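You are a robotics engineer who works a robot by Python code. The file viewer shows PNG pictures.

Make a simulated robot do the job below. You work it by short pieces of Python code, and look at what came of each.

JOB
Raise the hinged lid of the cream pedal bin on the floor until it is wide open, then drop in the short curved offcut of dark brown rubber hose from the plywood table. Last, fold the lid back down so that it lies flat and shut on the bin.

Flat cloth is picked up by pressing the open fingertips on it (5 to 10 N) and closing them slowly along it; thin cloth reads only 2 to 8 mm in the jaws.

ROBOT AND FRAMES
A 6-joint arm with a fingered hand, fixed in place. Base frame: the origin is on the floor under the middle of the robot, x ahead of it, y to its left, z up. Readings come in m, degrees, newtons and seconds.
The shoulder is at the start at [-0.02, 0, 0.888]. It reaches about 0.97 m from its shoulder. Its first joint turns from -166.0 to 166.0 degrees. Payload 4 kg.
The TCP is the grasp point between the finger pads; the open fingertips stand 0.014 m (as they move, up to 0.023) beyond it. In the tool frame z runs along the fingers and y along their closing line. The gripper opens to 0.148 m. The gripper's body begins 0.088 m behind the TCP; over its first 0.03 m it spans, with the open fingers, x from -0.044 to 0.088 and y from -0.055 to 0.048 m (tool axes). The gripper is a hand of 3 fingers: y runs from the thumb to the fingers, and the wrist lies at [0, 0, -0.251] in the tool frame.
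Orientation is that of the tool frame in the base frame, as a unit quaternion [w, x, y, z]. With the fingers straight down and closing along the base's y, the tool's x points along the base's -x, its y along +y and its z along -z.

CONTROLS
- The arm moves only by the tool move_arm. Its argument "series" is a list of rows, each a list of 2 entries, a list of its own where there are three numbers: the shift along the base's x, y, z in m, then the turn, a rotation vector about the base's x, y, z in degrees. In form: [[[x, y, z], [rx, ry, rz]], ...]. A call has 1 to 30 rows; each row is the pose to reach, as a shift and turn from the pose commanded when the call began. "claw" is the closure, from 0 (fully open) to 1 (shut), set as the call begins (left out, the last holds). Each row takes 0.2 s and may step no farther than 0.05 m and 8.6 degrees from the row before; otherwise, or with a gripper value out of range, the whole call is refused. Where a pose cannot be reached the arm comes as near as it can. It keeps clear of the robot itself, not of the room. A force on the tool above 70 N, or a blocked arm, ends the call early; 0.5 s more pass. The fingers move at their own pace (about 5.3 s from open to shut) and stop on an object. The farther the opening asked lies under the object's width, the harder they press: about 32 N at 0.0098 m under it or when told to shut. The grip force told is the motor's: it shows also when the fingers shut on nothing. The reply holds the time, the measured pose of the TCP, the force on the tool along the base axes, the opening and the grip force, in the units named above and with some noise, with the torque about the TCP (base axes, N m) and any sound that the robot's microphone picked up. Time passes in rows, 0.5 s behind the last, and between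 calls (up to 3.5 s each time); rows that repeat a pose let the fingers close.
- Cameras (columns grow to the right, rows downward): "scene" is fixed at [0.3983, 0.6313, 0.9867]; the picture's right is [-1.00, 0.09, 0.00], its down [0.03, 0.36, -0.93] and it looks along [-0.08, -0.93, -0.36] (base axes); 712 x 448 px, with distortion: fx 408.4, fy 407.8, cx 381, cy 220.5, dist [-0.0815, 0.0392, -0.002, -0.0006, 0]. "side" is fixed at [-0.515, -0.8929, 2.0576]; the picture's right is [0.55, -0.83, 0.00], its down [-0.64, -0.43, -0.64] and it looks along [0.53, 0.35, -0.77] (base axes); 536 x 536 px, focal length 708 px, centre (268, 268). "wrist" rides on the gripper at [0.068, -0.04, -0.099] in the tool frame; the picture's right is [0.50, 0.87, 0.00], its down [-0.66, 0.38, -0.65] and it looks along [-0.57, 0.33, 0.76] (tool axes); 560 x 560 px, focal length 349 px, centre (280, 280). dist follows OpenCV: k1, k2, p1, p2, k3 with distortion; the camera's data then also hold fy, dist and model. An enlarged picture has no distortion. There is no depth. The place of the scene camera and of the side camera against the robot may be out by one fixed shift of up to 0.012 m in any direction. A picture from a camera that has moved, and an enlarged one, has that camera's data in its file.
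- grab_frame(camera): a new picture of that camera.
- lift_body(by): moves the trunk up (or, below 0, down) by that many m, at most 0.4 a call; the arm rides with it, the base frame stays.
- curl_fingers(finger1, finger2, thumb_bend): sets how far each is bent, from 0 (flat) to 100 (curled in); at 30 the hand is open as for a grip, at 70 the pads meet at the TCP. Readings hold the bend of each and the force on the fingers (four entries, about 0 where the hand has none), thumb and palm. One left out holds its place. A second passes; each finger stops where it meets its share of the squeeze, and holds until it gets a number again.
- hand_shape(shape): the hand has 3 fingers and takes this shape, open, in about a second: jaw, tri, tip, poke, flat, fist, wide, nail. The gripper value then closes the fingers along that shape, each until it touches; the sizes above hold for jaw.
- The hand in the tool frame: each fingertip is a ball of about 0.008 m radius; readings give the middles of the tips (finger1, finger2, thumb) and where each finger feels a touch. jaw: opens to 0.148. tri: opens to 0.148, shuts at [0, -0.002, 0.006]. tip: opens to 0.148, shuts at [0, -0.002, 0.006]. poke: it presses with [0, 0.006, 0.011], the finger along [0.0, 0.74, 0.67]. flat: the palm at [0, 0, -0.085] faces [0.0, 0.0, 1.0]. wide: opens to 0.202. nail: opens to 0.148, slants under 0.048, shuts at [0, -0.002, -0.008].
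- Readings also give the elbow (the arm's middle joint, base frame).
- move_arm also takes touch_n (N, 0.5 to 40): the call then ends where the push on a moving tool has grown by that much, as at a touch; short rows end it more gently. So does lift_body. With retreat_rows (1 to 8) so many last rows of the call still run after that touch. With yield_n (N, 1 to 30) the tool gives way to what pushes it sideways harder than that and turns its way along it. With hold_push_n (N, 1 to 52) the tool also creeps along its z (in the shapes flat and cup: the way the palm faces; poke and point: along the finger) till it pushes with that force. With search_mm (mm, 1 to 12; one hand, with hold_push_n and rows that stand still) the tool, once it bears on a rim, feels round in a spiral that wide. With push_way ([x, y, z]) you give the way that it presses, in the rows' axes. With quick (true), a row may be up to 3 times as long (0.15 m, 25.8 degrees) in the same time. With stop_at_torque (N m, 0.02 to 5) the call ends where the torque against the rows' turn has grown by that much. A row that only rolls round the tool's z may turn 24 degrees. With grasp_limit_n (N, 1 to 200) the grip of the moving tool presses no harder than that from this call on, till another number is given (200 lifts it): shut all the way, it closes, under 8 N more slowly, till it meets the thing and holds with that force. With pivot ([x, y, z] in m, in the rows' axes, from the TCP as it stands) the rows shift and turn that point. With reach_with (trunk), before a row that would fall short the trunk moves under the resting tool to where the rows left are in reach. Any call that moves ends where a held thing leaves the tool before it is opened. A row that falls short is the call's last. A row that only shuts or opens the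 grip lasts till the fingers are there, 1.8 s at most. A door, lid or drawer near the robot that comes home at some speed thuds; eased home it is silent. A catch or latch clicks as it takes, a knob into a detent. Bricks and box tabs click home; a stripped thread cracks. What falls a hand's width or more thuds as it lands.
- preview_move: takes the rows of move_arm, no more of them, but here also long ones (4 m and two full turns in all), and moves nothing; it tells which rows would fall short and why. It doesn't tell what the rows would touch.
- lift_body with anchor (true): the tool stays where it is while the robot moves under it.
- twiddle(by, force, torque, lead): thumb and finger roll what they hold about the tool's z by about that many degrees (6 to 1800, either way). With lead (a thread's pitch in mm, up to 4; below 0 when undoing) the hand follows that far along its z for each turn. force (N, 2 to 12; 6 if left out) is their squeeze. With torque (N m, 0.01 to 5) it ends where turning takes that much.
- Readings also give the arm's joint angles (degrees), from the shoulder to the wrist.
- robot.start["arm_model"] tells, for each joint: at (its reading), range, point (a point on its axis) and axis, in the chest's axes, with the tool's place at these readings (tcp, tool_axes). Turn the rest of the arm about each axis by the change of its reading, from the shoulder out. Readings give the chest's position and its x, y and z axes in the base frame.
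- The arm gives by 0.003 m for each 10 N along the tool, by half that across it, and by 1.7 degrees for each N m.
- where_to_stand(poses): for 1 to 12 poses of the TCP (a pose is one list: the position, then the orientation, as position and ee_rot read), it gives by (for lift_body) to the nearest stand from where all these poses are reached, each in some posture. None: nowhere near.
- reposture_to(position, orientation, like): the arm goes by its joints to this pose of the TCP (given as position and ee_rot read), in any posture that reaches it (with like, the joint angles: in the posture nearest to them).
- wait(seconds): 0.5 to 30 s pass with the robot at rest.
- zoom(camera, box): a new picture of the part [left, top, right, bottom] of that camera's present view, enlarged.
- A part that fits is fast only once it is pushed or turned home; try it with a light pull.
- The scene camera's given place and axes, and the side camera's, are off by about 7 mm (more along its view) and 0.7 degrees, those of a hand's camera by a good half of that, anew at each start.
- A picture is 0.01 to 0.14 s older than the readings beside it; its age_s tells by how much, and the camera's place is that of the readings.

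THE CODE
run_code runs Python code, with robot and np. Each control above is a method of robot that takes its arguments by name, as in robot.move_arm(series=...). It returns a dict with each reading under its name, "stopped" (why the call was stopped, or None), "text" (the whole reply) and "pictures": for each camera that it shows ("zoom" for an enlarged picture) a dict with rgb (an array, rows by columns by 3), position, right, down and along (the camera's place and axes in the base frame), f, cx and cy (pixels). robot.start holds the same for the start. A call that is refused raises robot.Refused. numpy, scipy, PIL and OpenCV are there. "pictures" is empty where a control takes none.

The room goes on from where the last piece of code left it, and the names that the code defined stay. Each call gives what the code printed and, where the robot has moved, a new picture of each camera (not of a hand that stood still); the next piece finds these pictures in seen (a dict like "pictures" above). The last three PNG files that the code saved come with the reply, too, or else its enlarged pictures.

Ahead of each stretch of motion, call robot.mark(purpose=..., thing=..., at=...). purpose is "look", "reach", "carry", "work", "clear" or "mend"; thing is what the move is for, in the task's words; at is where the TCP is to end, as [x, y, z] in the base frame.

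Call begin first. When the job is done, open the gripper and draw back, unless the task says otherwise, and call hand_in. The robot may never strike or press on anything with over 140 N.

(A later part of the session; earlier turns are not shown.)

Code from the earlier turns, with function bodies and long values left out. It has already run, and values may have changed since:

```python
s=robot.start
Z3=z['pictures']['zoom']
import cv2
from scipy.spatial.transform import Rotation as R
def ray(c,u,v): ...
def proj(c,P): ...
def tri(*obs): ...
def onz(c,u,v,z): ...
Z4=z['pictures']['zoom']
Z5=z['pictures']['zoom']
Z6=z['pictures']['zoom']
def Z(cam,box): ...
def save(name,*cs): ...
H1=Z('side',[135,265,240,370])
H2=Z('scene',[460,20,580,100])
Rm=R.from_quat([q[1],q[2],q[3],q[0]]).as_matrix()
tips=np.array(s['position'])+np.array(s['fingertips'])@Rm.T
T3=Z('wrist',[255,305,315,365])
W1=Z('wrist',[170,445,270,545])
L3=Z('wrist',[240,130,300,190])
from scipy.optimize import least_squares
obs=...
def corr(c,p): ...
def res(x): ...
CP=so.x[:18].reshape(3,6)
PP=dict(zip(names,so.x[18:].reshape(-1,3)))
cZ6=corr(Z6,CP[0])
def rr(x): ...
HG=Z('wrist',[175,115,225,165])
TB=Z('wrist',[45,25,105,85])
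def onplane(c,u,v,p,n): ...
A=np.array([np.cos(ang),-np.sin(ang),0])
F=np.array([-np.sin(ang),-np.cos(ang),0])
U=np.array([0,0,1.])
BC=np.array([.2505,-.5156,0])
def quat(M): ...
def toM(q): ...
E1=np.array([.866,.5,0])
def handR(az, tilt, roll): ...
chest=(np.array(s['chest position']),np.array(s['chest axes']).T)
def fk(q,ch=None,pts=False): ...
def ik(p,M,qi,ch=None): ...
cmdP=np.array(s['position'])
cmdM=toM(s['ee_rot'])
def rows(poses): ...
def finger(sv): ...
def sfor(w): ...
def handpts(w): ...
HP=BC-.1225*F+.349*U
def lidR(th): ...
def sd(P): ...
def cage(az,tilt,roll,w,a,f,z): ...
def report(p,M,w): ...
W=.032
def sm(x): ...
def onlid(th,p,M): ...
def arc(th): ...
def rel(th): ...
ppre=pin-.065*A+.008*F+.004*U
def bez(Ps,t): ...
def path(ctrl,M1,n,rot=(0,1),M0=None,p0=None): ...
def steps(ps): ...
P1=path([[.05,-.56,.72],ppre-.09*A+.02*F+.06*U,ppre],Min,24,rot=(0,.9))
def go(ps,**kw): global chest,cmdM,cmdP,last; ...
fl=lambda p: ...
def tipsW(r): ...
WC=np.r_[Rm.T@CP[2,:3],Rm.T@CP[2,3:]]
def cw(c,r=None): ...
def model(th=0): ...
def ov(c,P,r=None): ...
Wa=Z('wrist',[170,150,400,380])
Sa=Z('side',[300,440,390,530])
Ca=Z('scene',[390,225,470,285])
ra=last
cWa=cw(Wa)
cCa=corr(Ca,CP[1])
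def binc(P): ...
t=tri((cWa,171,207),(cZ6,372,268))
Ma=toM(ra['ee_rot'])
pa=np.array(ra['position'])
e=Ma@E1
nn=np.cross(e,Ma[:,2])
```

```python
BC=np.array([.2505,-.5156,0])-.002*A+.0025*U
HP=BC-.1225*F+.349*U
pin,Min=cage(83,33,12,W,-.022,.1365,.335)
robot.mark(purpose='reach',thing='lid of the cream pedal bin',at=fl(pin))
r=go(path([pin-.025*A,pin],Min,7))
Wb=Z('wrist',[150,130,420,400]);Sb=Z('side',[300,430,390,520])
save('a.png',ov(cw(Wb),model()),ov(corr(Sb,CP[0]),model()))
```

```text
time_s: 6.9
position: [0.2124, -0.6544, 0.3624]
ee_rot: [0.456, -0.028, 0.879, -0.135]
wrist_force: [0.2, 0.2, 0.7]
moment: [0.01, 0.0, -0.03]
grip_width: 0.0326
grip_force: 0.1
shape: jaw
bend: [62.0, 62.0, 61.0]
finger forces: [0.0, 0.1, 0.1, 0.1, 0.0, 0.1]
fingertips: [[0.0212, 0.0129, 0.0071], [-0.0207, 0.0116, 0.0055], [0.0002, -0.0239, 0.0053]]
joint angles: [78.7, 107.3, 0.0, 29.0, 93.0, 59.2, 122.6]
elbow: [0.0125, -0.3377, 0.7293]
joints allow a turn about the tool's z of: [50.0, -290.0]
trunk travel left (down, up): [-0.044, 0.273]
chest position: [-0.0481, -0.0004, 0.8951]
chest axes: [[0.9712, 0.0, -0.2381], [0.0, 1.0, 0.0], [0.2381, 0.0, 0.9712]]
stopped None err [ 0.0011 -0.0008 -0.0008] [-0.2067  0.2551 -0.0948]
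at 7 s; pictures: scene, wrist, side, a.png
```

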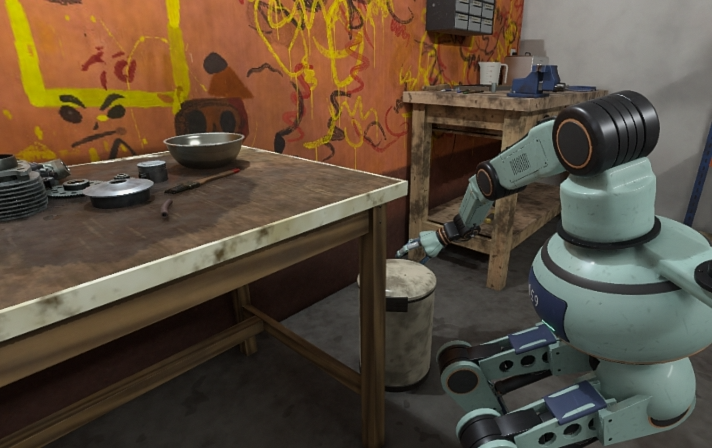

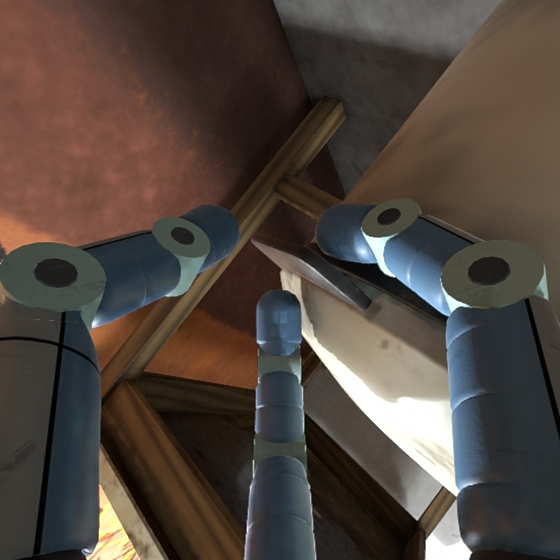

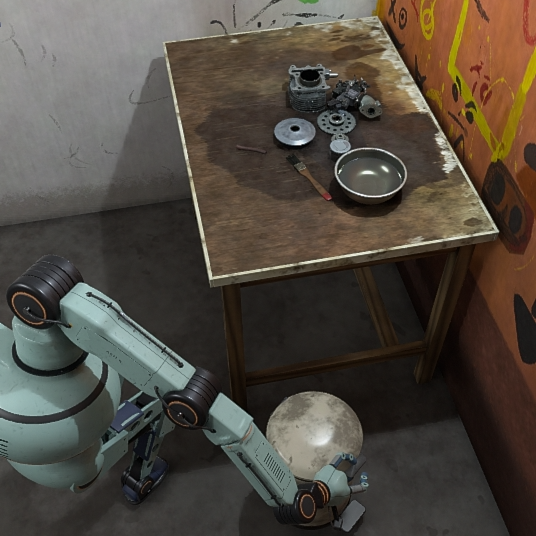

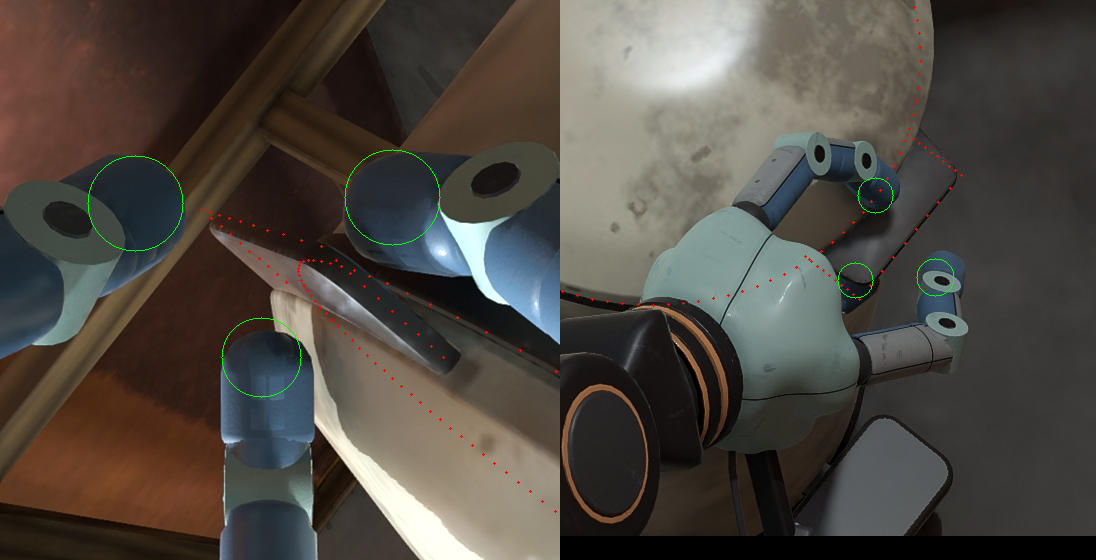

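```python
rb=last;Mb=toM(rb['ee_rot'])
for c in(T3,L3,Z3,W1,TB,HG):c['M']=Rm
Wa['M']=Ma;Wb['M']=Mb
obs.update({
'jt':[(0,Z6,153,388),(2,Wa,333,314),(2,Wb,445,373)],
'jb':[(0,Z6,154,395),(2,Wa,347,297),(2,Wb,462,352)],
'sp':[(0,Z6,116,385),(2,TB,371,110),(2,Wa,362,362),(2,Wb,487,441)],
'fc':[(0,Z6,371,270),(2,Wa,171,207),(2,Wb,210,229)],
})
known=[(0,H1,69,424,tips[0],10),(1,H2,455,347,tips[0],6),(1,H2,119,345,tips[1],6),(0,H1,467,442,tips[2],10),(1,H2,190,337,tips[2],6),
(1,Ca,303,280,tipsW(ra)[0],4),(1,Ca,255,222,tipsW(ra)[1],4),(0,Sa,246,249,tipsW(ra)[1],5),(0,Sa,224,338,tipsW(ra)[0],5),(0,Sa,311,334,tipsW(ra)[2],5),
(2,Wa,265,388,tipsW(ra)[1],6),(2,Wa,414,196,tipsW(ra)[0],6),(2,Wa,112,196,tipsW(ra)[2],6)]
def cc(ci,c,cp):
    return corr(c,cp[ci] if ci<2 else np.r_[c['M']@cp[2,:3],c['M']@cp[2,3:]])
def BA():
    names=list(obs);P0=np.array([tri(*[o[1:] for o in obs[n]])[0] for n in names])
    def res(x):
        cp=x[:18].reshape(3,6);P=dict(zip(names,x[18:].reshape(-1,3)));r=[]
        for n in names:
            if n in('f1','f2','th'):r+=list((P[n]-PP[n])/.01);continue
            for ci,c,u,v in obs[n]:
                sg=4 if n in('hinge1','hoseA','hoseB','fc') or ci==2 else 2
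                r+=list((proj(cc(ci,c,cp),P[n])[0]-[u,v])/sg)
        for ci,c,u,v,p,sg in known:r+=list((proj(cc(ci,c,cp),p)[0]-[u,v])/sg)
        for ci,(sp,sr) in enumerate(((.009,.6),(.009,.6),(.003,.35))):
            r+=list(cp[ci,:3]/sp)+list(cp[ci,3:]/np.radians(sr))
        r+=[P['foot1'][2]/.002,P['foot2'][2]/.002]
        return np.array(r)
    so=least_squares(res,np.r_[np.zeros(18),P0.ravel()],x_scale=.01)
    print(so.cost,np.abs(so.fun).max())
    return so.x[:18].reshape(3,6),dict(zip(names,so.x[18:].reshape(-1,3)))
CP2,PP2=BA();print(CP2[:,:3],np.degrees(CP2[:,3:]))
for n in('jt','jb','sp','fc','tab1','tab2','hinge1'):print(n,binc(PP2[n]))
print(PP2['hoseA'],PP2['hoseB'],PP2['tcorner_in'])
print([binc(t) for t in tipsW(rb)])
```

```text
10.628038815530543 1.3906719316812655
[[ 0.0022  0.0055 -0.0001]
 [-0.0031 -0.0042 -0.0018]
 [-0.0001  0.0019  0.0042]] [[ 0.4504  0.2829 -0.0923]
 [-0.357   0.4291  0.3824]
 [-0.451   0.1272  0.123 ]]
jt [-0.0402  0.1177  0.3534]
jb [-0.0402  0.1179  0.3491]
sp [-0.0479  0.1101  0.3579]
fc [0.0281 0.1429 0.3532]
tab1 [-0.0316  0.1428  0.3482]
tab2 [0.0318 0.1429 0.3511]
hinge1 [-0.0341 -0.1255  0.3565]
[ 0.7064 -0.0645  0.7668] [0.6829 0.0145 0.77  ] [ 0.2806 -0.1959  0.7612]
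[array([-0.0244,  0.1361,  0.3358]), array([-0.0024,  0.1269,  0.3703]), array([-0.0124,  0.1662,  0.3631])]
at 7 s; pictures: none, as the robot has not moved
```

```python
CP=CP2.copy();WC=CP2[2].copy()
HP=BC-.1225*F+.347*U
def rel(th):
    k=np.clip(th/105,0,1.2)
    v0=np.array([83,33,12,W,-.022,.1365,.3405]);v1=np.array([128,-18,10,W,-.010,.1345,.3405])
    v=v0+(v1-v0)*k;v[5]=.1365-.002*sm(th/20)
    return cage(*v)
n=16
ths=[50*(.35*i/n+.65*sm(i/n)) for i in range(0,n+1)]
ps=[arc(t) for t in ths];print(steps(ps))
robot.mark(purpose='work',thing='lid of the cream pedal bin',at=fl(arc(100)[0]))
r=go(ps)
Wc=Z('wrist',[150,130,420,400]);Sc=Z('side',[250,350,390,490]);Cc=Z('scene',[350,195,470,315])
save('a.png',ov(cw(Wc),model(50)),ov(corr(Sc,CP[0]),model(50)),ov(corr(Cc,CP[1]),model(50)))
```

```text
(np.float64(0.01885362164249044), np.float64(4.903389948387737))
time_s: 10.7
position: [0.2227, -0.5438, 0.5625]
ee_rot: [0.474, -0.43, 0.678, -0.363]
wrist_force: [-1.1, -0.2, -0.3]
moment: [0.0, 0.02, 0.0]
grip_width: 0.0325
grip_force: 0.1
shape: jaw
bend: [62.0, 62.0, 61.0]
finger forces: [0.7, 0.0, 0.1, 0.1, 0.0, 0.1]
fingertips: [[0.0212, 0.0129, 0.0071], [-0.0207, 0.0116, 0.0055], [0.0002, -0.0239, 0.0053]]
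touch: [[0.0139, 0.0105, 0.0053], -, -]
joint angles: [83.1, 74.3, 0.0, 85.3, 100.0, 83.1, 41.4]
elbow: [0.0382, -0.3672, 0.9345]
joints allow a turn about the tool's z of: [130.0, -210.0]
trunk travel left (down, up): [-0.044, 0.273]
chest position: [-0.0481, -0.0005, 0.8951]
chest axes: [[0.9713, 0.0, -0.2381], [0.0, 1.0, 0.0001], [0.2381, -0.0001, 0.9713]]
stopped None err [ 0.0004  0.001  -0.0005] [-0.1247  0.1178 -0.1493]
at 11 s; pictures: scene, wrist, side, a.png
```

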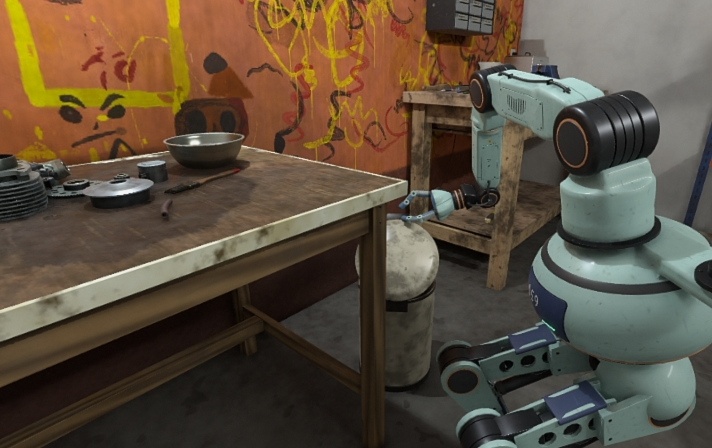

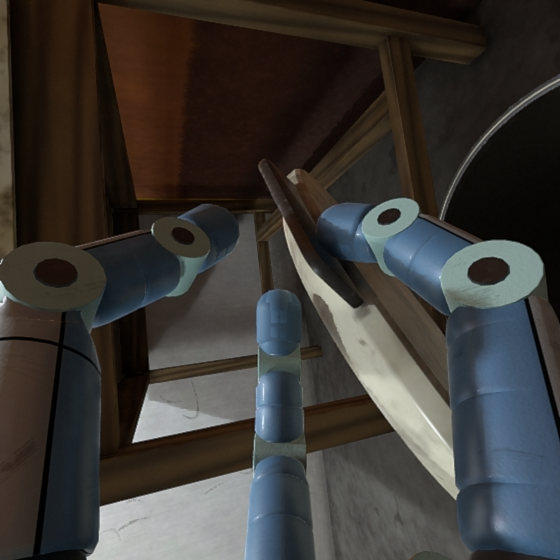

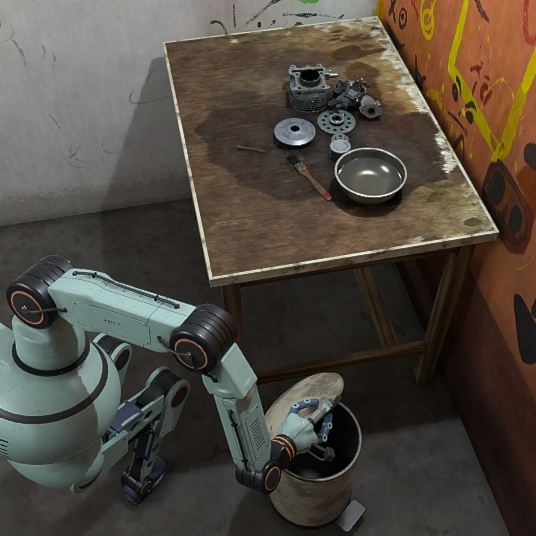

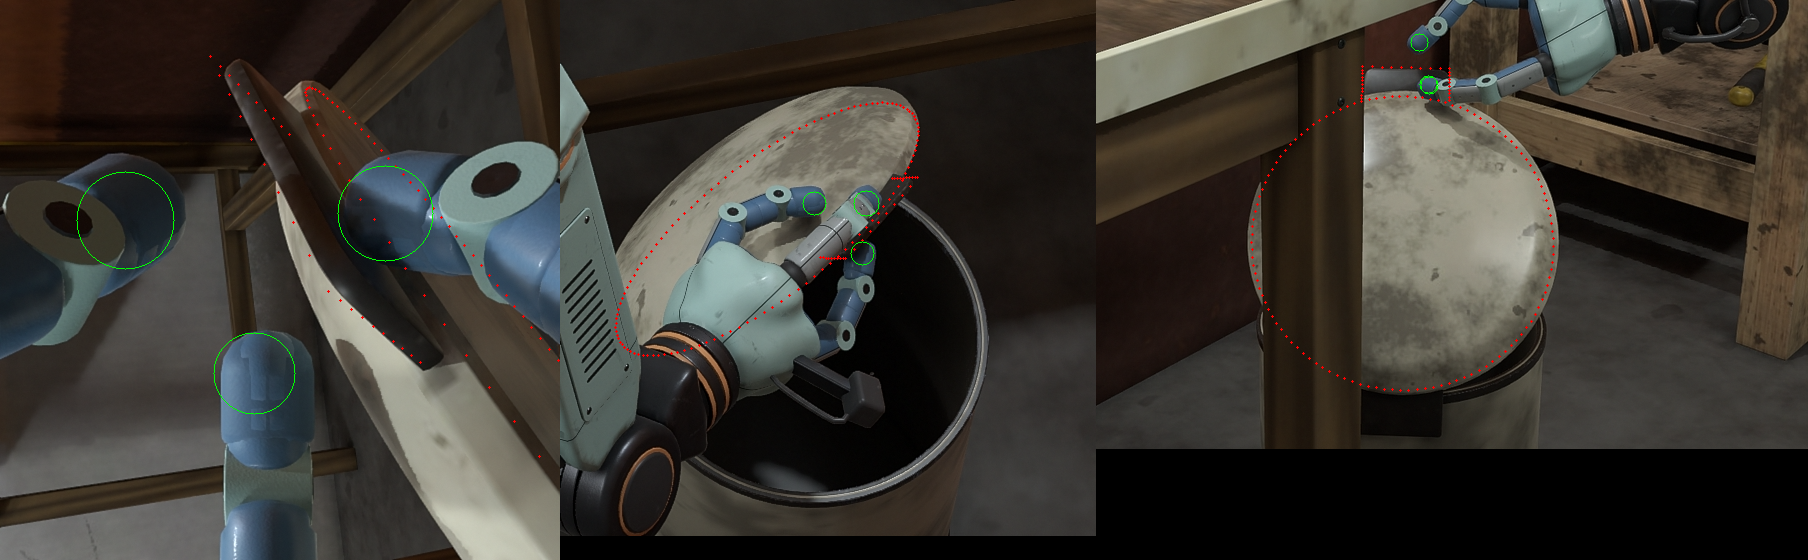

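```python
def lidc(P,th):return binc(HP+lidR(th).T@(np.array(P)-HP))
t=tri((cw(Wc),226,70),(corr(Cc,CP[1]),271,73));print(t,lidc(t[0],50))
print([lidc(x,50) for x in tipsW(last)])
n=10
ps=[arc(50+30*(.35*i/n+.65*sm(i/n))) for i in range(1,n+1)];print(steps(ps))
r=go(ps)
def look(th):
    global Wc,Sc,Cc
    Wc=Z('wrist',[150,130,420,400]);Sc=Z('side',[220,315,380,475]);Cc=Z('scene',[350,195,470,315])
    save('a.png',ov(cw(Wc),model(th)),ov(corr(Sc,CP[0]),model(th)),ov(corr(Cc,CP[1]),model(th)))
look(80)
```

```text
(array([ 0.2758, -0.5634,  0.5542]), [0.001, 0.001]) [0.0332 0.1414 0.3509]
[array([-0.0201,  0.1338,  0.3409]), array([-0.0187,  0.1206,  0.3806]), array([-0.0101,  0.16  ,  0.3726])]
(np.float64(0.017868964020604453), np.float64(4.172434946021748))
time_s: 13.2
position: [0.2373, -0.4205, 0.6135]
ee_rot: [-0.372, 0.645, -0.548, 0.382]
wrist_force: [-0.5, 0.8, 0.3]
moment: [0.0, 0.03, -0.02]
grip_width: 0.0323
grip_force: 0.0
shape: jaw
bend: [61.0, 62.0, 61.0]
finger forces: [0.3, 0.1, 0.1, 0.0, 0.0, 0.1]
fingertips: [[0.0212, 0.0129, 0.0071], [-0.0207, 0.0116, 0.0055], [0.0002, -0.0239, 0.0053]]
joint angles: [80.9, 56.0, 0.0, 111.9, 92.9, 77.1, 5.9]
elbow: [0.0721, -0.3284, 1.0466]
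joints allow a turn about the tool's z of: [160.0, -170.0]
trunk travel left (down, up): [-0.044, 0.273]
chest position: [-0.0481, -0.0004, 0.8951]
chest axes: [[0.9713, 0.0, -0.238], [0.0, 1.0, 0.0], [0.238, 0.0, 0.9713]]
stopped None err [-0.0005  0.0009 -0.0017] [ 0.0702  0.0278 -0.2345]
at 13 s; pictures: scene, wrist, side, a.png
```

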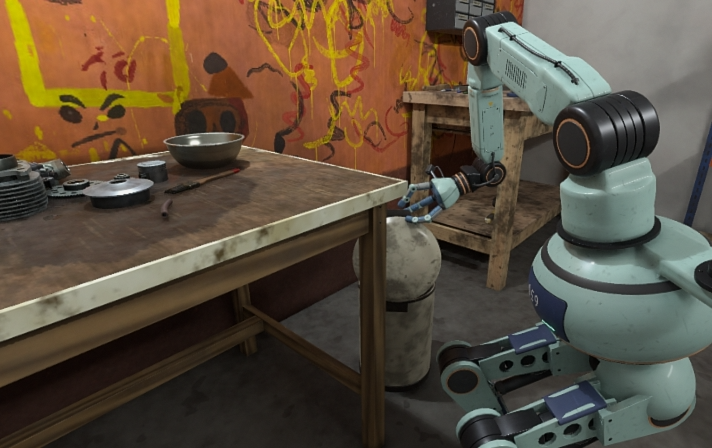

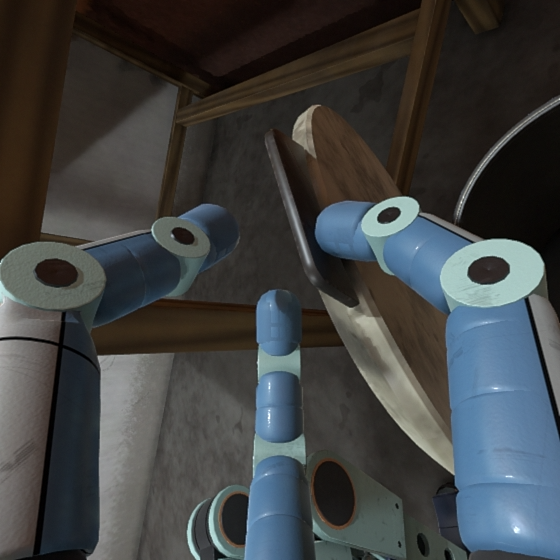

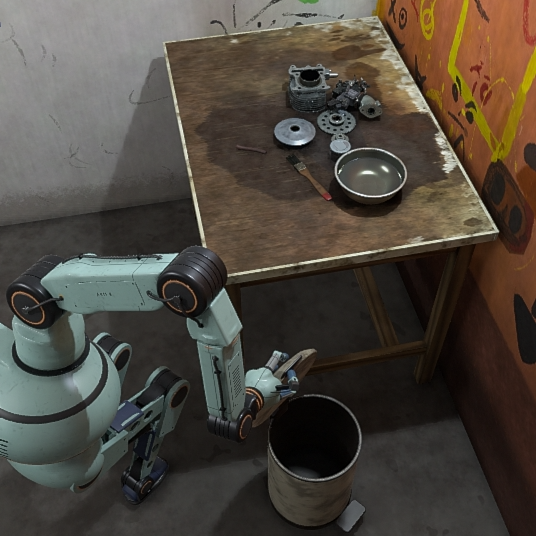

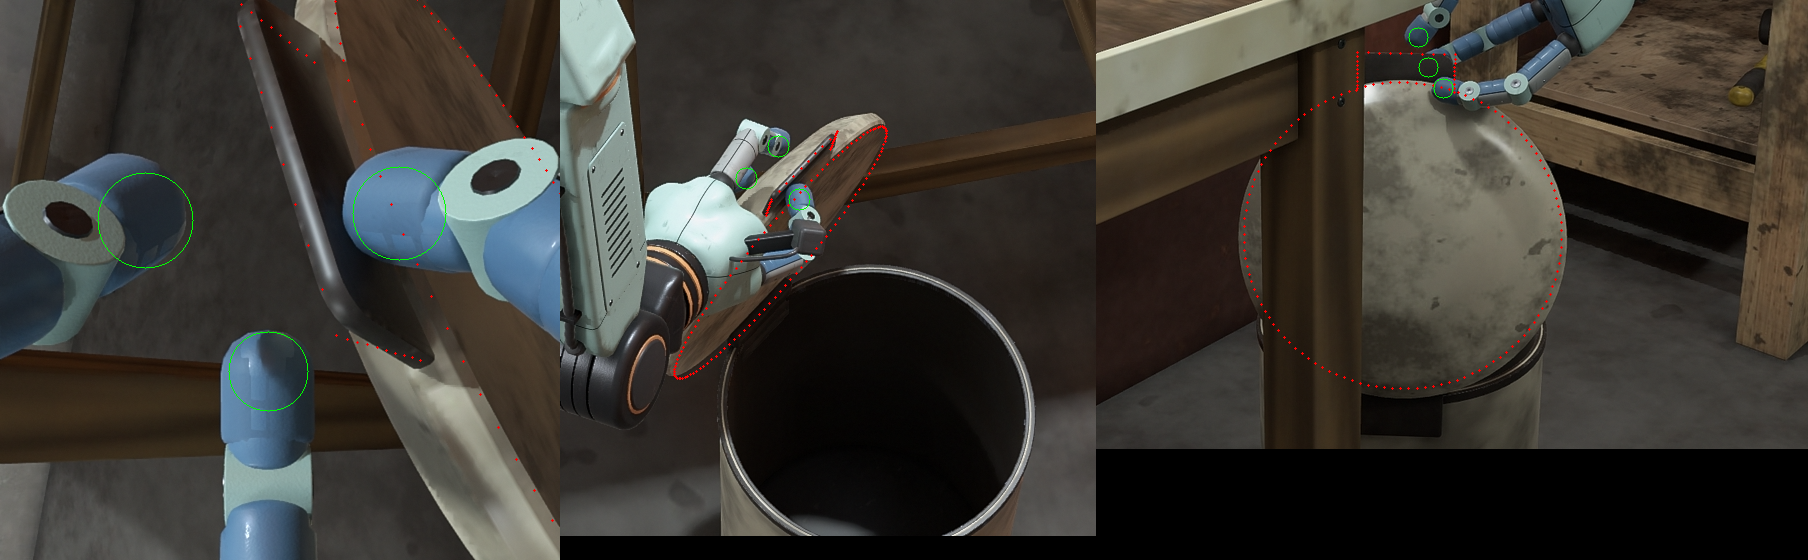

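```python
ps=[arc(t) for t in np.linspace(82,100,10)]
r=go(ps,touch_n=2)
def thnow():return min(np.arange(-3,125,.25),key=lambda t:np.linalg.norm(arc(t)[0]-last['position']))
th=thnow();print(th)
look(th)
```

```text
time_s: 16.9
position: [0.2476, -0.3515, 0.6151]
ee_rot: [-0.291, 0.735, -0.491, 0.365]
wrist_force: [0.1, -1.0, 0.0]
moment: [-0.01, 0.03, 0.0]
grip_width: 0.0325
grip_force: 0.1
shape: jaw
bend: [60.0, 62.0, 61.0]
finger forces: [1.5, 0.0, 0.1, 0.0, 0.0, 0.1]
fingertips: [[0.022, 0.0134, 0.0056], [-0.0207, 0.0116, 0.0055], [0.0002, -0.0239, 0.0053]]
touch: [[0.0161, 0.0099, 0.0076], -, -]
joint angles: [76.4, 47.5, 0.0, 125.9, 96.9, 68.5, -12.0]
elbow: [0.1041, -0.2967, 1.0917]
joints allow a turn about the tool's z of: [180.0, -160.0]
trunk travel left (down, up): [-0.044, 0.273]
chest position: [-0.0482, -0.0005, 0.8951]
chest axes: [[0.9713, 0.0, -0.238], [0.0, 1.0, 0.0001], [0.238, -0.0001, 0.9713]]
stopped in row 9: the force on the tool changed by as much as was asked; the commanded pose now lies on the row's line, as far along as the tool got
stopped stopped in row 9: the force on the tool changed by as much as was asked; the commanded pose now lies on the row's line, as far along as the tool got err [-0.0027 -0.02    0.0017] [ 2.7373 -2.4956 -1.6212]
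95.5
at 17 s; pictures: scene, wrist, side, a.png
```

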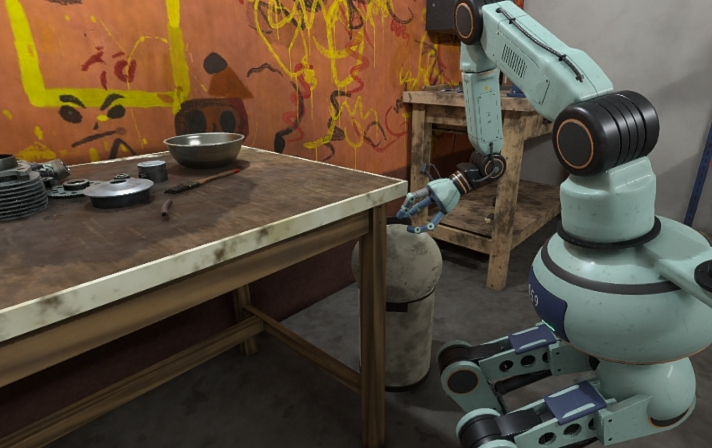

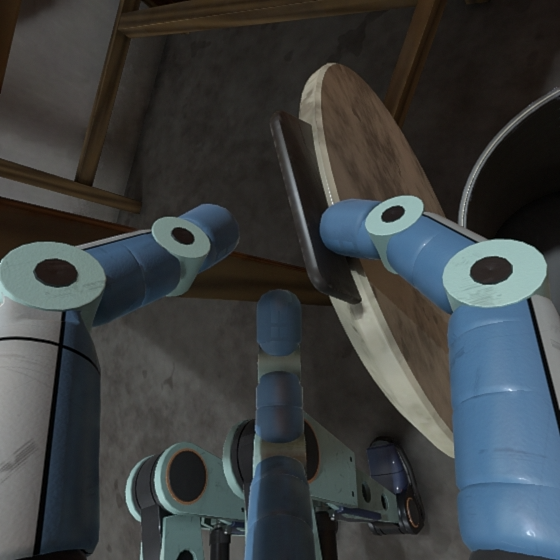

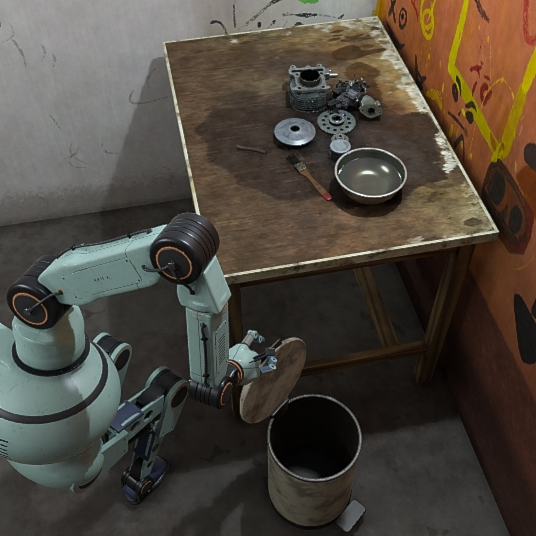

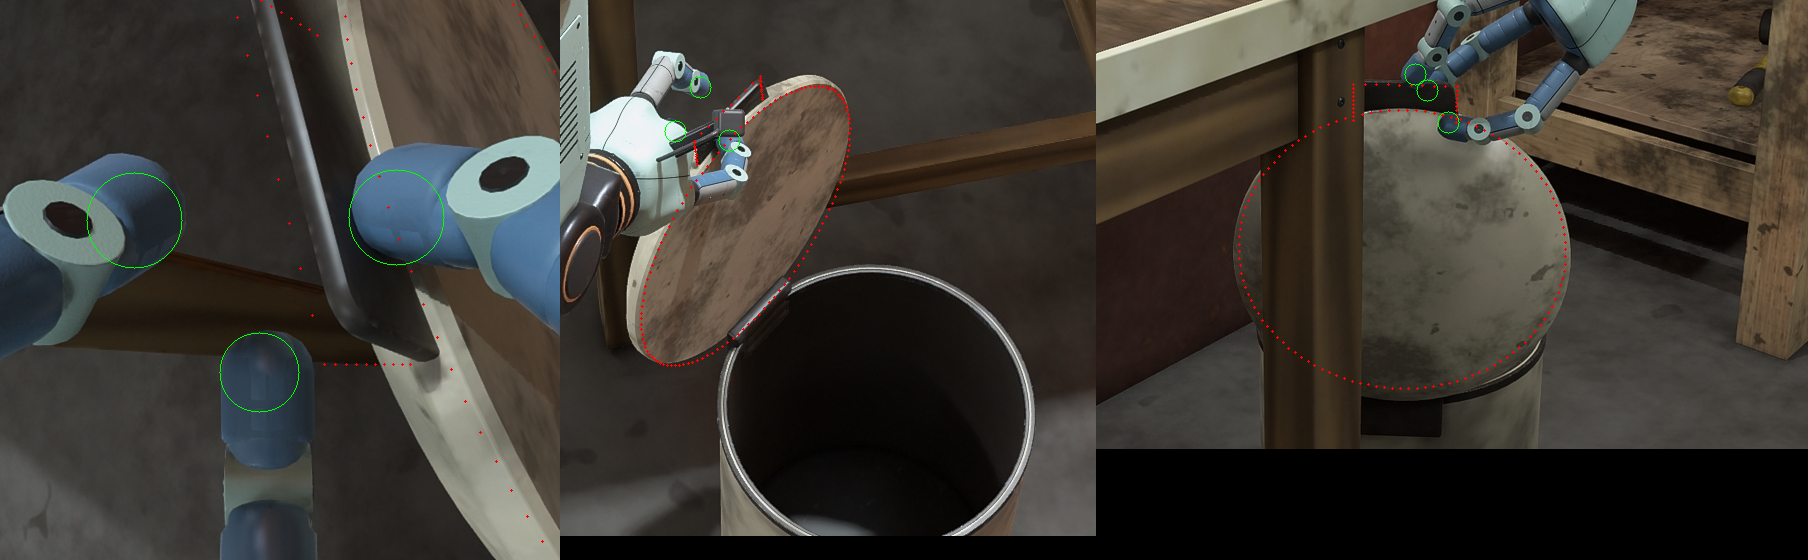

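```python
pOpen,MOpen=np.array(last['position']),toM(last['ee_rot']);qOpen=np.array(last['joint angles'])
cZ4=corr(Z4,CP[0]);cZ5=corr(Z5,CP[1]);cS=corr(s['pictures']['side'],CP[0]);cC=corr(s['pictures']['scene'],CP[1])
hose=np.array([onz(cZ4,u,v,z) for u,v,z in((131,242,.770),(180,255,.768),(210,259,.767),(241,263,.767),(275,268,.767),(310,277,.767),(352,289,.767))]);print(hose)
print('dia',30/Z4['f']*((hose[3]-cZ4['position'])@cZ4['along']),47/Z5['f']*((hose[0]-cZ5['position'])@cZ5['along']))
print('pulley top',tri((cS,294,127),(cC,119,180)))
print('pulley rim',[onz(cZ4,u,v,.79) for u,v in((417,125),(440,178),(500,218),(450,60),(520,29))])
print('brush',onz(cZ4,505,325,.767),onz(cS,329,199,.767))
print('bowl',tri((cS,371,172),(cC,204,139)),onz(cS,334,170,.82))
print('cyl',onz(cS,309,76,.86),onz(cS,290,85,.85))
HM=hose[3].copy();dh=hose[1]-hose[5];psi=np.degrees(np.arctan2(dh[1],dh[0]))-90;print(HM,psi)
def downR(psi,tilt=0,taz=0):
    y=np.array([np.cos(np.radians(psi)),np.sin(np.radians(psi)),0]);z=-U
    ax=np.array([np.sin(np.radians(taz)),-np.cos(np.radians(taz)),0])
    return R.from_rotvec(ax*np.radians(tilt)).as_matrix()@np.c_[np.cross(y,z),y,z]
for tilt in(0,3,5,7,10):
    M=downR(psi,tilt);p=HM+.005*M[:,1];p[2]=.762
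    print(tilt,M[:,2],ik(p,M,[2,60,0,40,0,80,-20])[0].round(0),ik(p+.04*U,M,[2,60,0,40,0,80,-20])[0].round(0))
    print(robot.where_to_stand(poses=[fl(p)+quat(M)])['text'])
    print(robot.preview_move(series=rows([(np.array([.25,-.36,.9]),downR(psi,25,-30)),(p+.05*U-[.03,0,0],M),(p,M)]))['text'])
```

```text
[[ 0.6823  0.0143  0.77  ]
 [ 0.6879 -0.0031  0.768 ]
 [ 0.6929 -0.0127  0.767 ]
 [ 0.6971 -0.0233  0.767 ]
 [ 0.7014 -0.035   0.767 ]
 [ 0.7042 -0.0482  0.767 ]
 [ 0.7069 -0.0644  0.767 ]]
dia 0.010734512278324108 0.009872027039982943
pulley top (array([ 0.803 , -0.0932,  0.8006]), [0.0016, 0.0016])
pulley rim [array([ 0.7716, -0.05  ,  0.79  ]), array([ 0.7516, -0.0728,  0.79  ]), array([ 0.7449, -0.1024,  0.79  ]), array([ 0.8087, -0.0403,  0.79  ]), array([ 0.8374, -0.0523,  0.79  ])]
brush [ 0.7203 -0.1204  0.767 ] [ 0.6462 -0.2981  0.767 ]
bowl (array([ 0.735 , -0.3655,  0.8255]), [0.0003, 0.0003]) [ 0.6957 -0.2805  0.82  ]
cyl [ 0.9548 -0.0473  0.86  ] [ 0.9023 -0.0172  0.85  ]
[ 0.6971 -0.0233  0.767 ] 19.870822045184923
0 [ 0.  0. -1.] [  2.  61.   0.  12.   0.  92. -22.] [  2.  57.   0.  12.   0.  95. -22.]
by: None
would fall short: row 1, 2, 3 (row 1: joint 6 at its end (1 is at the shoulder); short by 0.066 m and 41.0 degrees; no clear posture reaches the last pose from here; it does with the tool turned by [5.0, -14.0, 0.0] degrees about the base axes; with reach_with the robot looks for a place from which the rows are in reach)
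fingertips at the last pose, as now bent (base frame): [[0.706, 0.004, 0.757], [0.72, -0.037, 0.757], [0.679, -0.03, 0.757]]
3 [ 0.0523  0.     -0.9986] [  2.  54.   0.  26.   1.  84. -22.] [  2.  57.   0.  12.   1.  93. -22.]
by: None
would fall short: row 1, 2 (row 1: joint 6 at its end (1 is at the shoulder); short by 0.066 m and 41.0 degrees; another posture of the arm reaches the last pose; with reach_with the robot looks for a place from which the rows are in reach)
fingertips at the last pose, as now bent (base frame): [[0.706, 0.004, 0.757], [0.72, -0.037, 0.758], [0.679, -0.03, 0.756]]
5 [ 0.0872  0.     -0.9962] [  2.  50.   0.  34.   1.  77. -22.] [  2.  50.   0.  26.   1.  84. -22.]
by: None
would fall short: row 1, 2 (row 1: joint 6 at its end (1 is at the shoulder); short by 0.066 m and 41.0 degrees; another posture of the arm reaches the last pose; with reach_with the robot looks for a place from which the rows are in reach)
fingertips at the last pose, as now bent (base frame): [[0.707, 0.004, 0.757], [0.72, -0.037, 0.759], [0.679, -0.03, 0.755]]
7 [ 0.1219  0.     -0.9925] [  2.  47.   0.  41.   1.  72. -22.] [  2.  46.   0.  35.   1.  78. -22.]
by: None
would fall short: row 1, 2 (row 1: joint 6 at its end (1 is at the shoulder); short by 0.066 m and 41.0 degrees; another posture of the arm reaches the last pose; with reach_with the robot looks for a place from which the rows are in reach)
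fingertips at the last pose, as now bent (base frame): [[0.707, 0.004, 0.758], [0.72, -0.037, 0.759], [0.68, -0.03, 0.754]]
10 [ 0.1736  0.     -0.9848] [  2.  43.   0.  48.   1.  65. -22.] [  2.  42.   0.  44.   1.  71. -22.]
by: None
would fall short: row 1, 2 (row 1: joint 6 at its end (1 is at the shoulder); short by 0.066 m and 41.0 degrees; another posture of the arm reaches the last pose; with reach_with the robot looks for a place from which the rows are in reach)
fingertips at the last pose, as now bent (base frame): [[0.707, 0.004, 0.758], [0.72, -0.037, 0.76], [0.68, -0.03, 0.753]]
at 17 s; pictures: scene, wrist, side
```

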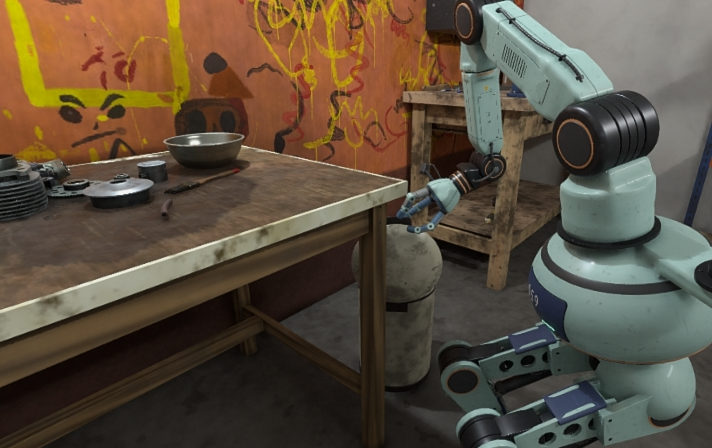

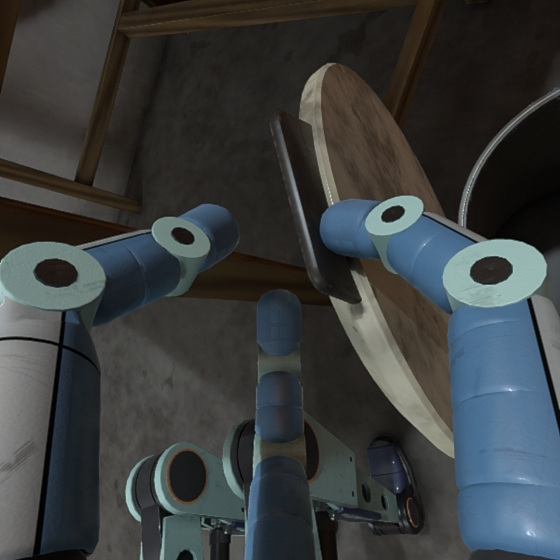

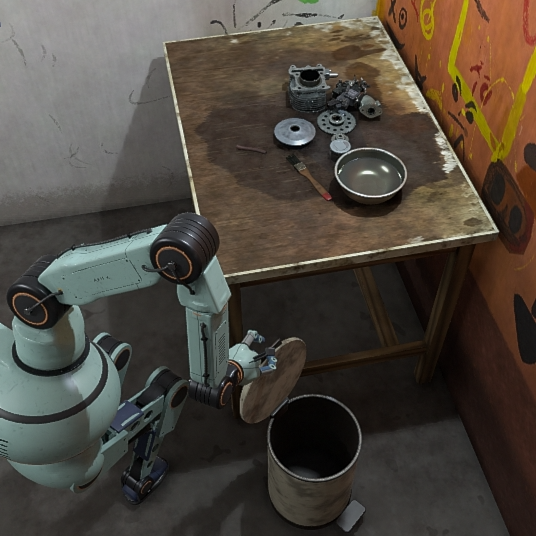

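```python
PSI=psi+180
TC=np.array([.271,-.1955]);e1=onz(cS,498,232,.761)[:2]-TC;e1/=np.linalg.norm(e1);e2=np.array([-e1[1],e1[0]]);print(e1,onz(cS,163,41,.761))
def tabledist(P):
    d=P[:,:2]-TC;qq=np.c_[-d@e1,-d@e2,np.abs(P[:,2]-.711)-.05]
    return np.linalg.norm(np.maximum(qq,0),axis=1)+np.minimum(qq.max(1),0)
def clear(p,M,w):
    h=np.r_[handpts(w).reshape(-1,4),[[0,0,-.11,.055],[0,0,-.16,.045],[0,0,-.251,.07],[.068,-.04,-.099,.02]]]
    return (tabledist(p+h[:,:3]@M.T)-h[:,3]).min()
def chk(ps,w=.148):
    print(steps(ps));q=np.array(last['joint angles'])
    for p,M in ps:
        q,e=ik(p,M,q);print(p,q.round(0),round(e,3),'table',round(clear(p,M,w),3))
    print(robot.preview_move(series=rows(ps))['text'])
Mh1=downR(PSI,8);ph1=HM+.006*Mh1[:,1];ph1[2]=.81
Mmid=downR(PSI,30,-20)
def spline(keys,n):
    from scipy.interpolate import CubicSpline
    from scipy.spatial.transform import RotationSpline
    keys=[(cmdP,cmdM)]+keys;P=np.array([k[0] for k in keys])
    L=np.r_[0,np.cumsum(np.linalg.norm(np.diff(P,axis=0),axis=1))]
    cs=CubicSpline(L,P,bc_type='natural');rs=RotationSpline(L,R.from_matrix([k[1] for k in keys]))
    us=[L[-1]*(.25*i/n+.75*sm(i/n)) for i in range(1,n+1)]
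    return [(cs(u),rs(u).as_matrix()) for u in us]
P2=path([pOpen+[-.09,-.03,.15],[.18,-.33,1.0],[.62,-.03,.95],ph1],Mh1,28,rot=(.03,1))
chk(P2)
```

```text
[ 0.7066 -0.7076] [0.9837 0.5172 0.761 ]
(np.float64(0.04057470749990835), np.float64(2.4146055642979425))
[ 0.2428 -0.353   0.6234] [ 77.  46.   0. 126.  96.  68. -11.] 0.0 table 0.069
[ 0.2363 -0.355   0.6358] [ 79.  45.   0. 127.  94.  69. -10.] 0.0 table 0.075
[ 0.2288 -0.3568  0.6523] [ 80.  42.   0. 128.  91.  68.  -7.] 0.0 table 0.081
[ 0.2213 -0.3579  0.6728] [ 82.  38.   0. 129.  88.  67.  -4.] 0.0 table 0.086
[ 0.2148 -0.3576  0.6973] [ 83.  33.   0. 130.  85.  66.   0.] 0.0 table 0.089
[ 0.211  -0.3551  0.7252] [ 84.  28.   0. 130.  81.  65.   5.] 0.0 table 0.091
[ 0.2113 -0.3492  0.7557] [ 85.  22.   0. 131.  78.  65.  12.] 0.0 table 0.095
[ 0.2175 -0.3393  0.787 ] [ 84.  15.   0. 132.  74.  64.  19.] 0.0 table 0.103
[ 0.2301 -0.3253  0.8169] [ 82.   8.   0. 132.  71.  63.  27.] 0.0 table 0.106
[ 0.2491 -0.3076  0.8436] [ 79.   2.   0. 132.  68.  62.  36.] 0.0 table 0.088
[ 0.273  -0.2873  0.8658] [ 74.  -4.   0. 131.  65.  60.  45.] 0.0 table 0.077
[ 0.3007 -0.2653  0.8835] [ 67.  -8.   0. 130.  61.  56.  56.] 0.0 table 0.076
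[ 0.331  -0.2424  0.8969] [ 59. -11.   0. 127.  57.  53.  68.] 0.0 table 0.087
[ 0.3629 -0.2192  0.9062] [ 51. -12.   0. 124.  50.  49.  80.] 0.0 table 0.099
[ 0.3957 -0.196   0.912 ] [ 42. -12.   0. 120.  43.  46.  93.] 0.0 table 0.107
[ 0.4288 -0.1732  0.9147] [ 34. -10.   0. 115.  34.  45. 106.] 0.0 table 0.111
[ 0.4616 -0.1513  0.9145] [ 27.  -6.   0. 110.  26.  45. 118.] 0.0 table 0.113
[ 0.4939 -0.1303  0.9117] [ 22.  -3.   0. 104.  19.  46. 128.] 0.0 table 0.113
[ 0.525  -0.1106  0.9066] [ 17.   2.   0.  97.  14.  48. 136.] 0.0 table 0.109
[ 0.5546 -0.0924  0.8995] [ 13.   7.   0.  91.  10.  51. 143.] 0.0 table 0.104
[ 0.5824 -0.076   0.8905] [ 10.  12.   0.  84.   7.  54. 147.] 0.0 table 0.097
[ 0.6078 -0.0616  0.88  ] [  7.  17.   0.  77.   5.  58. 151.] 0.0 table 0.089
[ 0.6306 -0.0495  0.8682] [  6.  22.   0.  70.   3.  61. 153.] 0.0 table 0.078
[ 0.6502 -0.0398  0.8554] [  4.  27.   0.  63.   2.  65. 155.] 0.0 table 0.067
[ 0.6662 -0.0327  0.8423] [  3.  32.   0.  56.   2.  68. 156.] 0.0 table 0.055
[ 0.6784 -0.0282  0.8296] [  3.  36.   0.  51.   1.  70. 157.] 0.0 table 0.044
[ 0.6867 -0.026   0.8184] [  2.  39.   0.  46.   1.  72. 158.] 0.0 table 0.033
[ 0.6915 -0.0253  0.81  ] [  2.  41.   0.  43.   1.  74. 158.] 0.0 table 0.025
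every row is in reach
fingertips at the last pose, as now bent (base frame): [[0.687, -0.05, 0.804], [0.674, -0.01, 0.803], [0.714, -0.017, 0.808]]
at 17 s; pictures: scene, wrist, side
```

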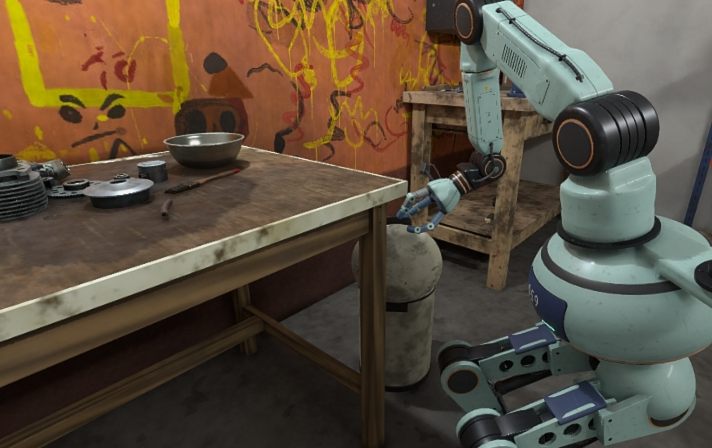

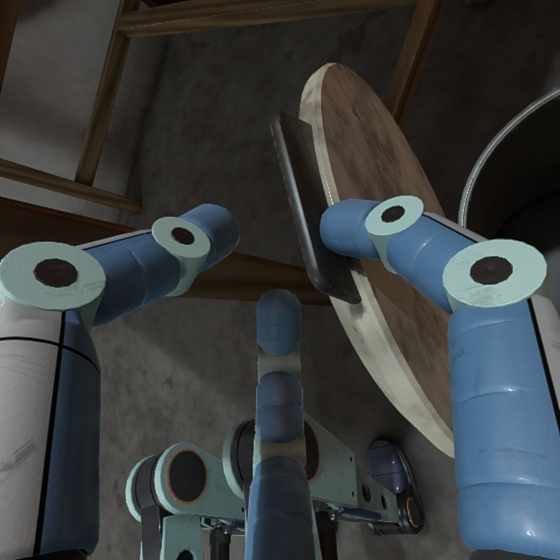

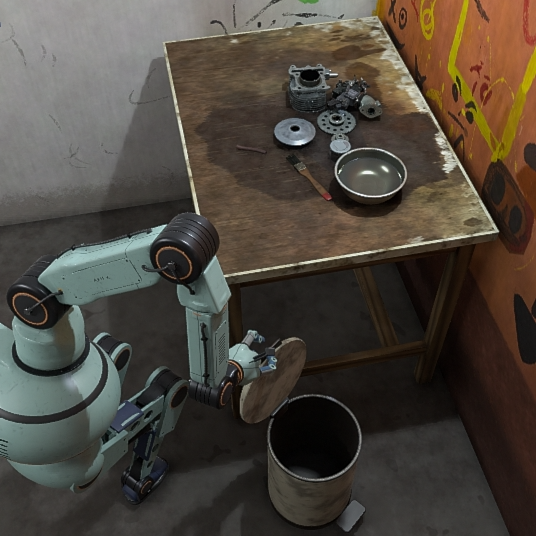

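```python
robot.mark(purpose='clear',thing='lid of the cream pedal bin',at=fl(cmdP))
last=robot.hand_shape(shape='nail');print(last['text'])
look(95)
```

```text
time_s: 17.8
position: [0.2476, -0.3512, 0.615]
ee_rot: [-0.291, 0.735, -0.491, 0.365]
wrist_force: [0.0, 0.2, 0.3]
moment: [0.0, 0.02, -0.01]
grip_width: 0.1385
grip_force: 0.1
shape: nail
bend: [31.0, 31.0, 33.0]
finger forces: [0.0, 0.1, 0.0, 0.1, 0.1, 0.0]
fingertips: [[0.0701, 0.04, 0.0057], [-0.0701, 0.0408, 0.0056], [0.0002, -0.0808, 0.0061]]
joint angles: [76.4, 47.5, 0.0, 126.0, 96.9, 68.5, -12.0]
elbow: [0.1041, -0.2967, 1.0917]
trunk travel left (down, up): [-0.044, 0.273]
chest position: [-0.0481, -0.0004, 0.8951]
chest axes: [[0.9713, 0.0, -0.238], [0.0, 1.0, 0.0], [0.238, 0.0, 0.9713]]
at 18 s; pictures: scene, wrist, side, a.png
```

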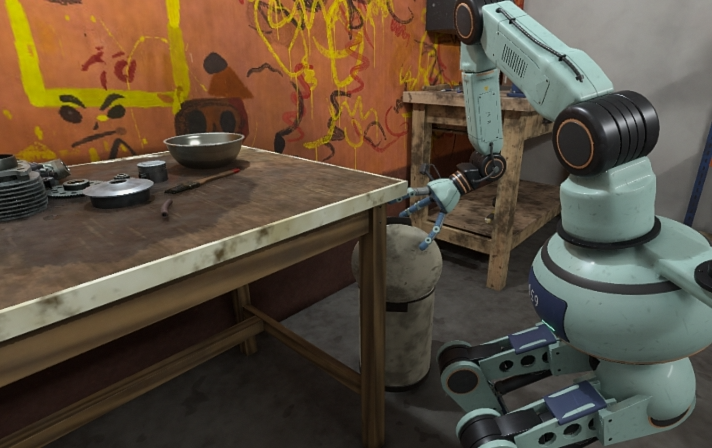

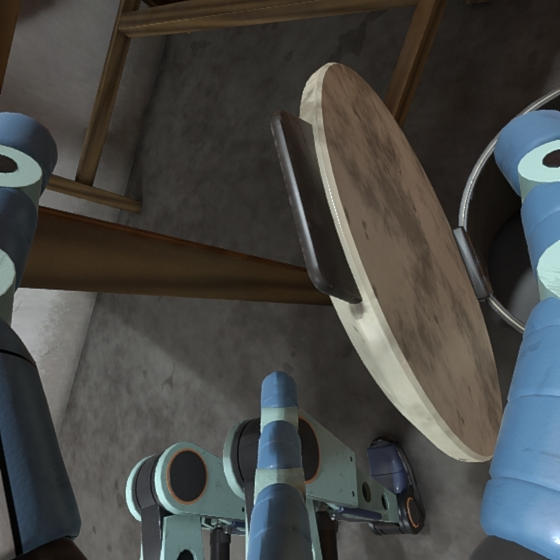

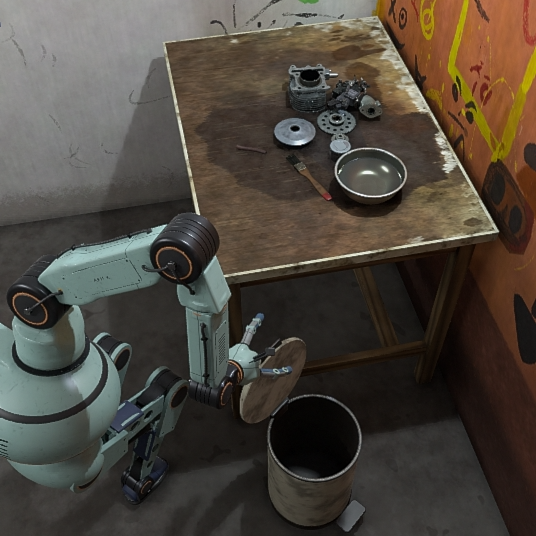

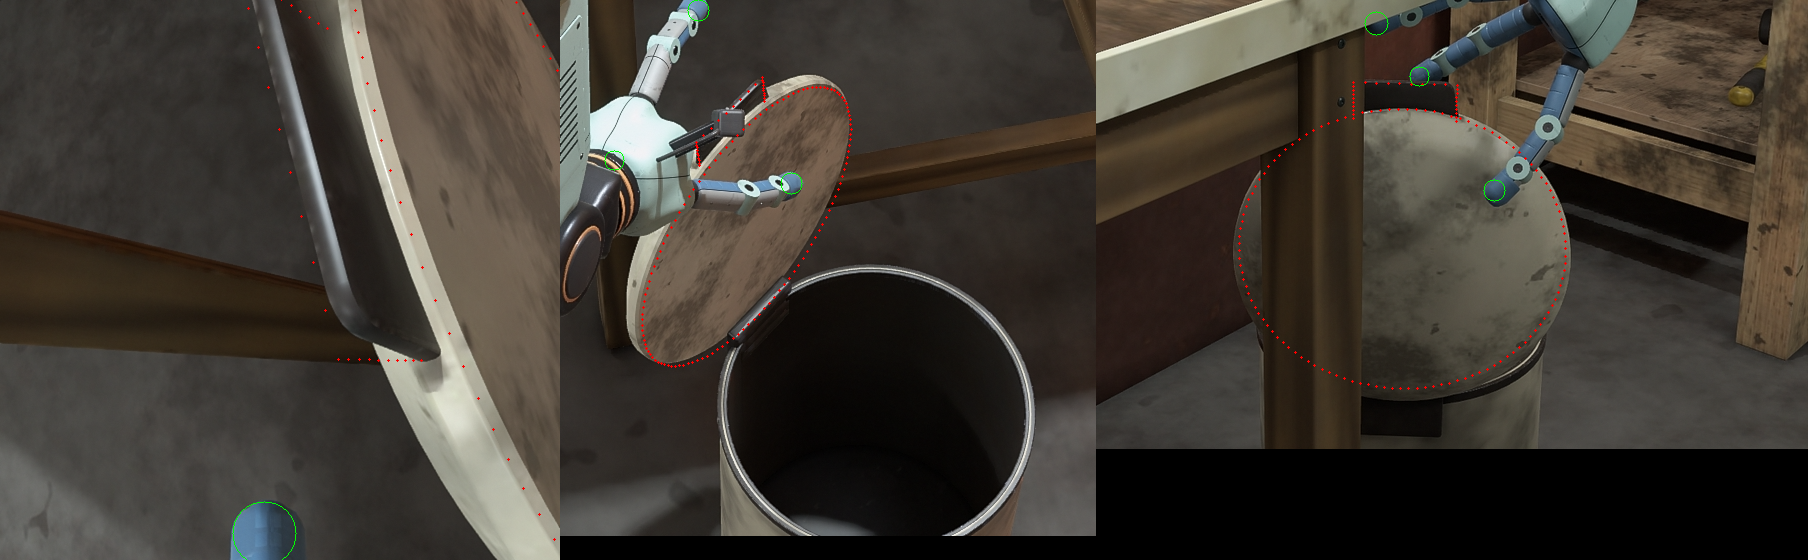

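```python
robot.mark(purpose='reach',thing='offcut of dark brown rubber hose',at=fl(ph1))
r=go(P2,claw=1-.034/.148)
Wd=Z('wrist',[130,60,430,360]);Cd=Z('scene',[110,150,230,230]);rd=last
save('a.png',ov(cw(Wd),hose),ov(corr(Cd,CP[1]),hose))
print(tipsW(last))
```

```text
time_s: 24.0
position: [0.6896, -0.0266, 0.8113]
ee_rot: [-0.039, 0.819, -0.57, 0.054]
wrist_force: [-0.8, -0.4, 0.2]
moment: [0.02, 0.0, -0.01]
grip_width: 0.0333
grip_force: 0.1
shape: nail
bend: [65.0, 66.0, 54.0]
finger forces: [0.1, 0.0, 0.0, 0.1, 0.0, 0.0]
fingertips: [[0.0221, 0.0129, -0.008], [-0.0212, 0.0125, -0.0078], [0.0004, -0.0258, -0.0075]]
joint angles: [2.5, 41.2, 0.0, 43.3, 1.1, 73.9, 157.1]
elbow: [0.3094, -0.0105, 1.0723]
joints allow a turn about the tool's z of: [10.0, -330.0]
trunk travel left (down, up): [-0.044, 0.273]
chest position: [-0.0482, -0.0004, 0.8951]
chest axes: [[0.9713, 0.0, -0.2379], [0.0, 1.0, -0.0001], [0.2379, 0.0, 0.9713]]
stopped None err [-0.0019 -0.0013  0.0013] [0.071  0.3623 0.4607]
[[ 0.6842 -0.0518  0.8186]
 [ 0.6696 -0.0111  0.8165]
 [ 0.7127 -0.018   0.822 ]]
at 24 s; pictures: scene, wrist, side, a.png
```

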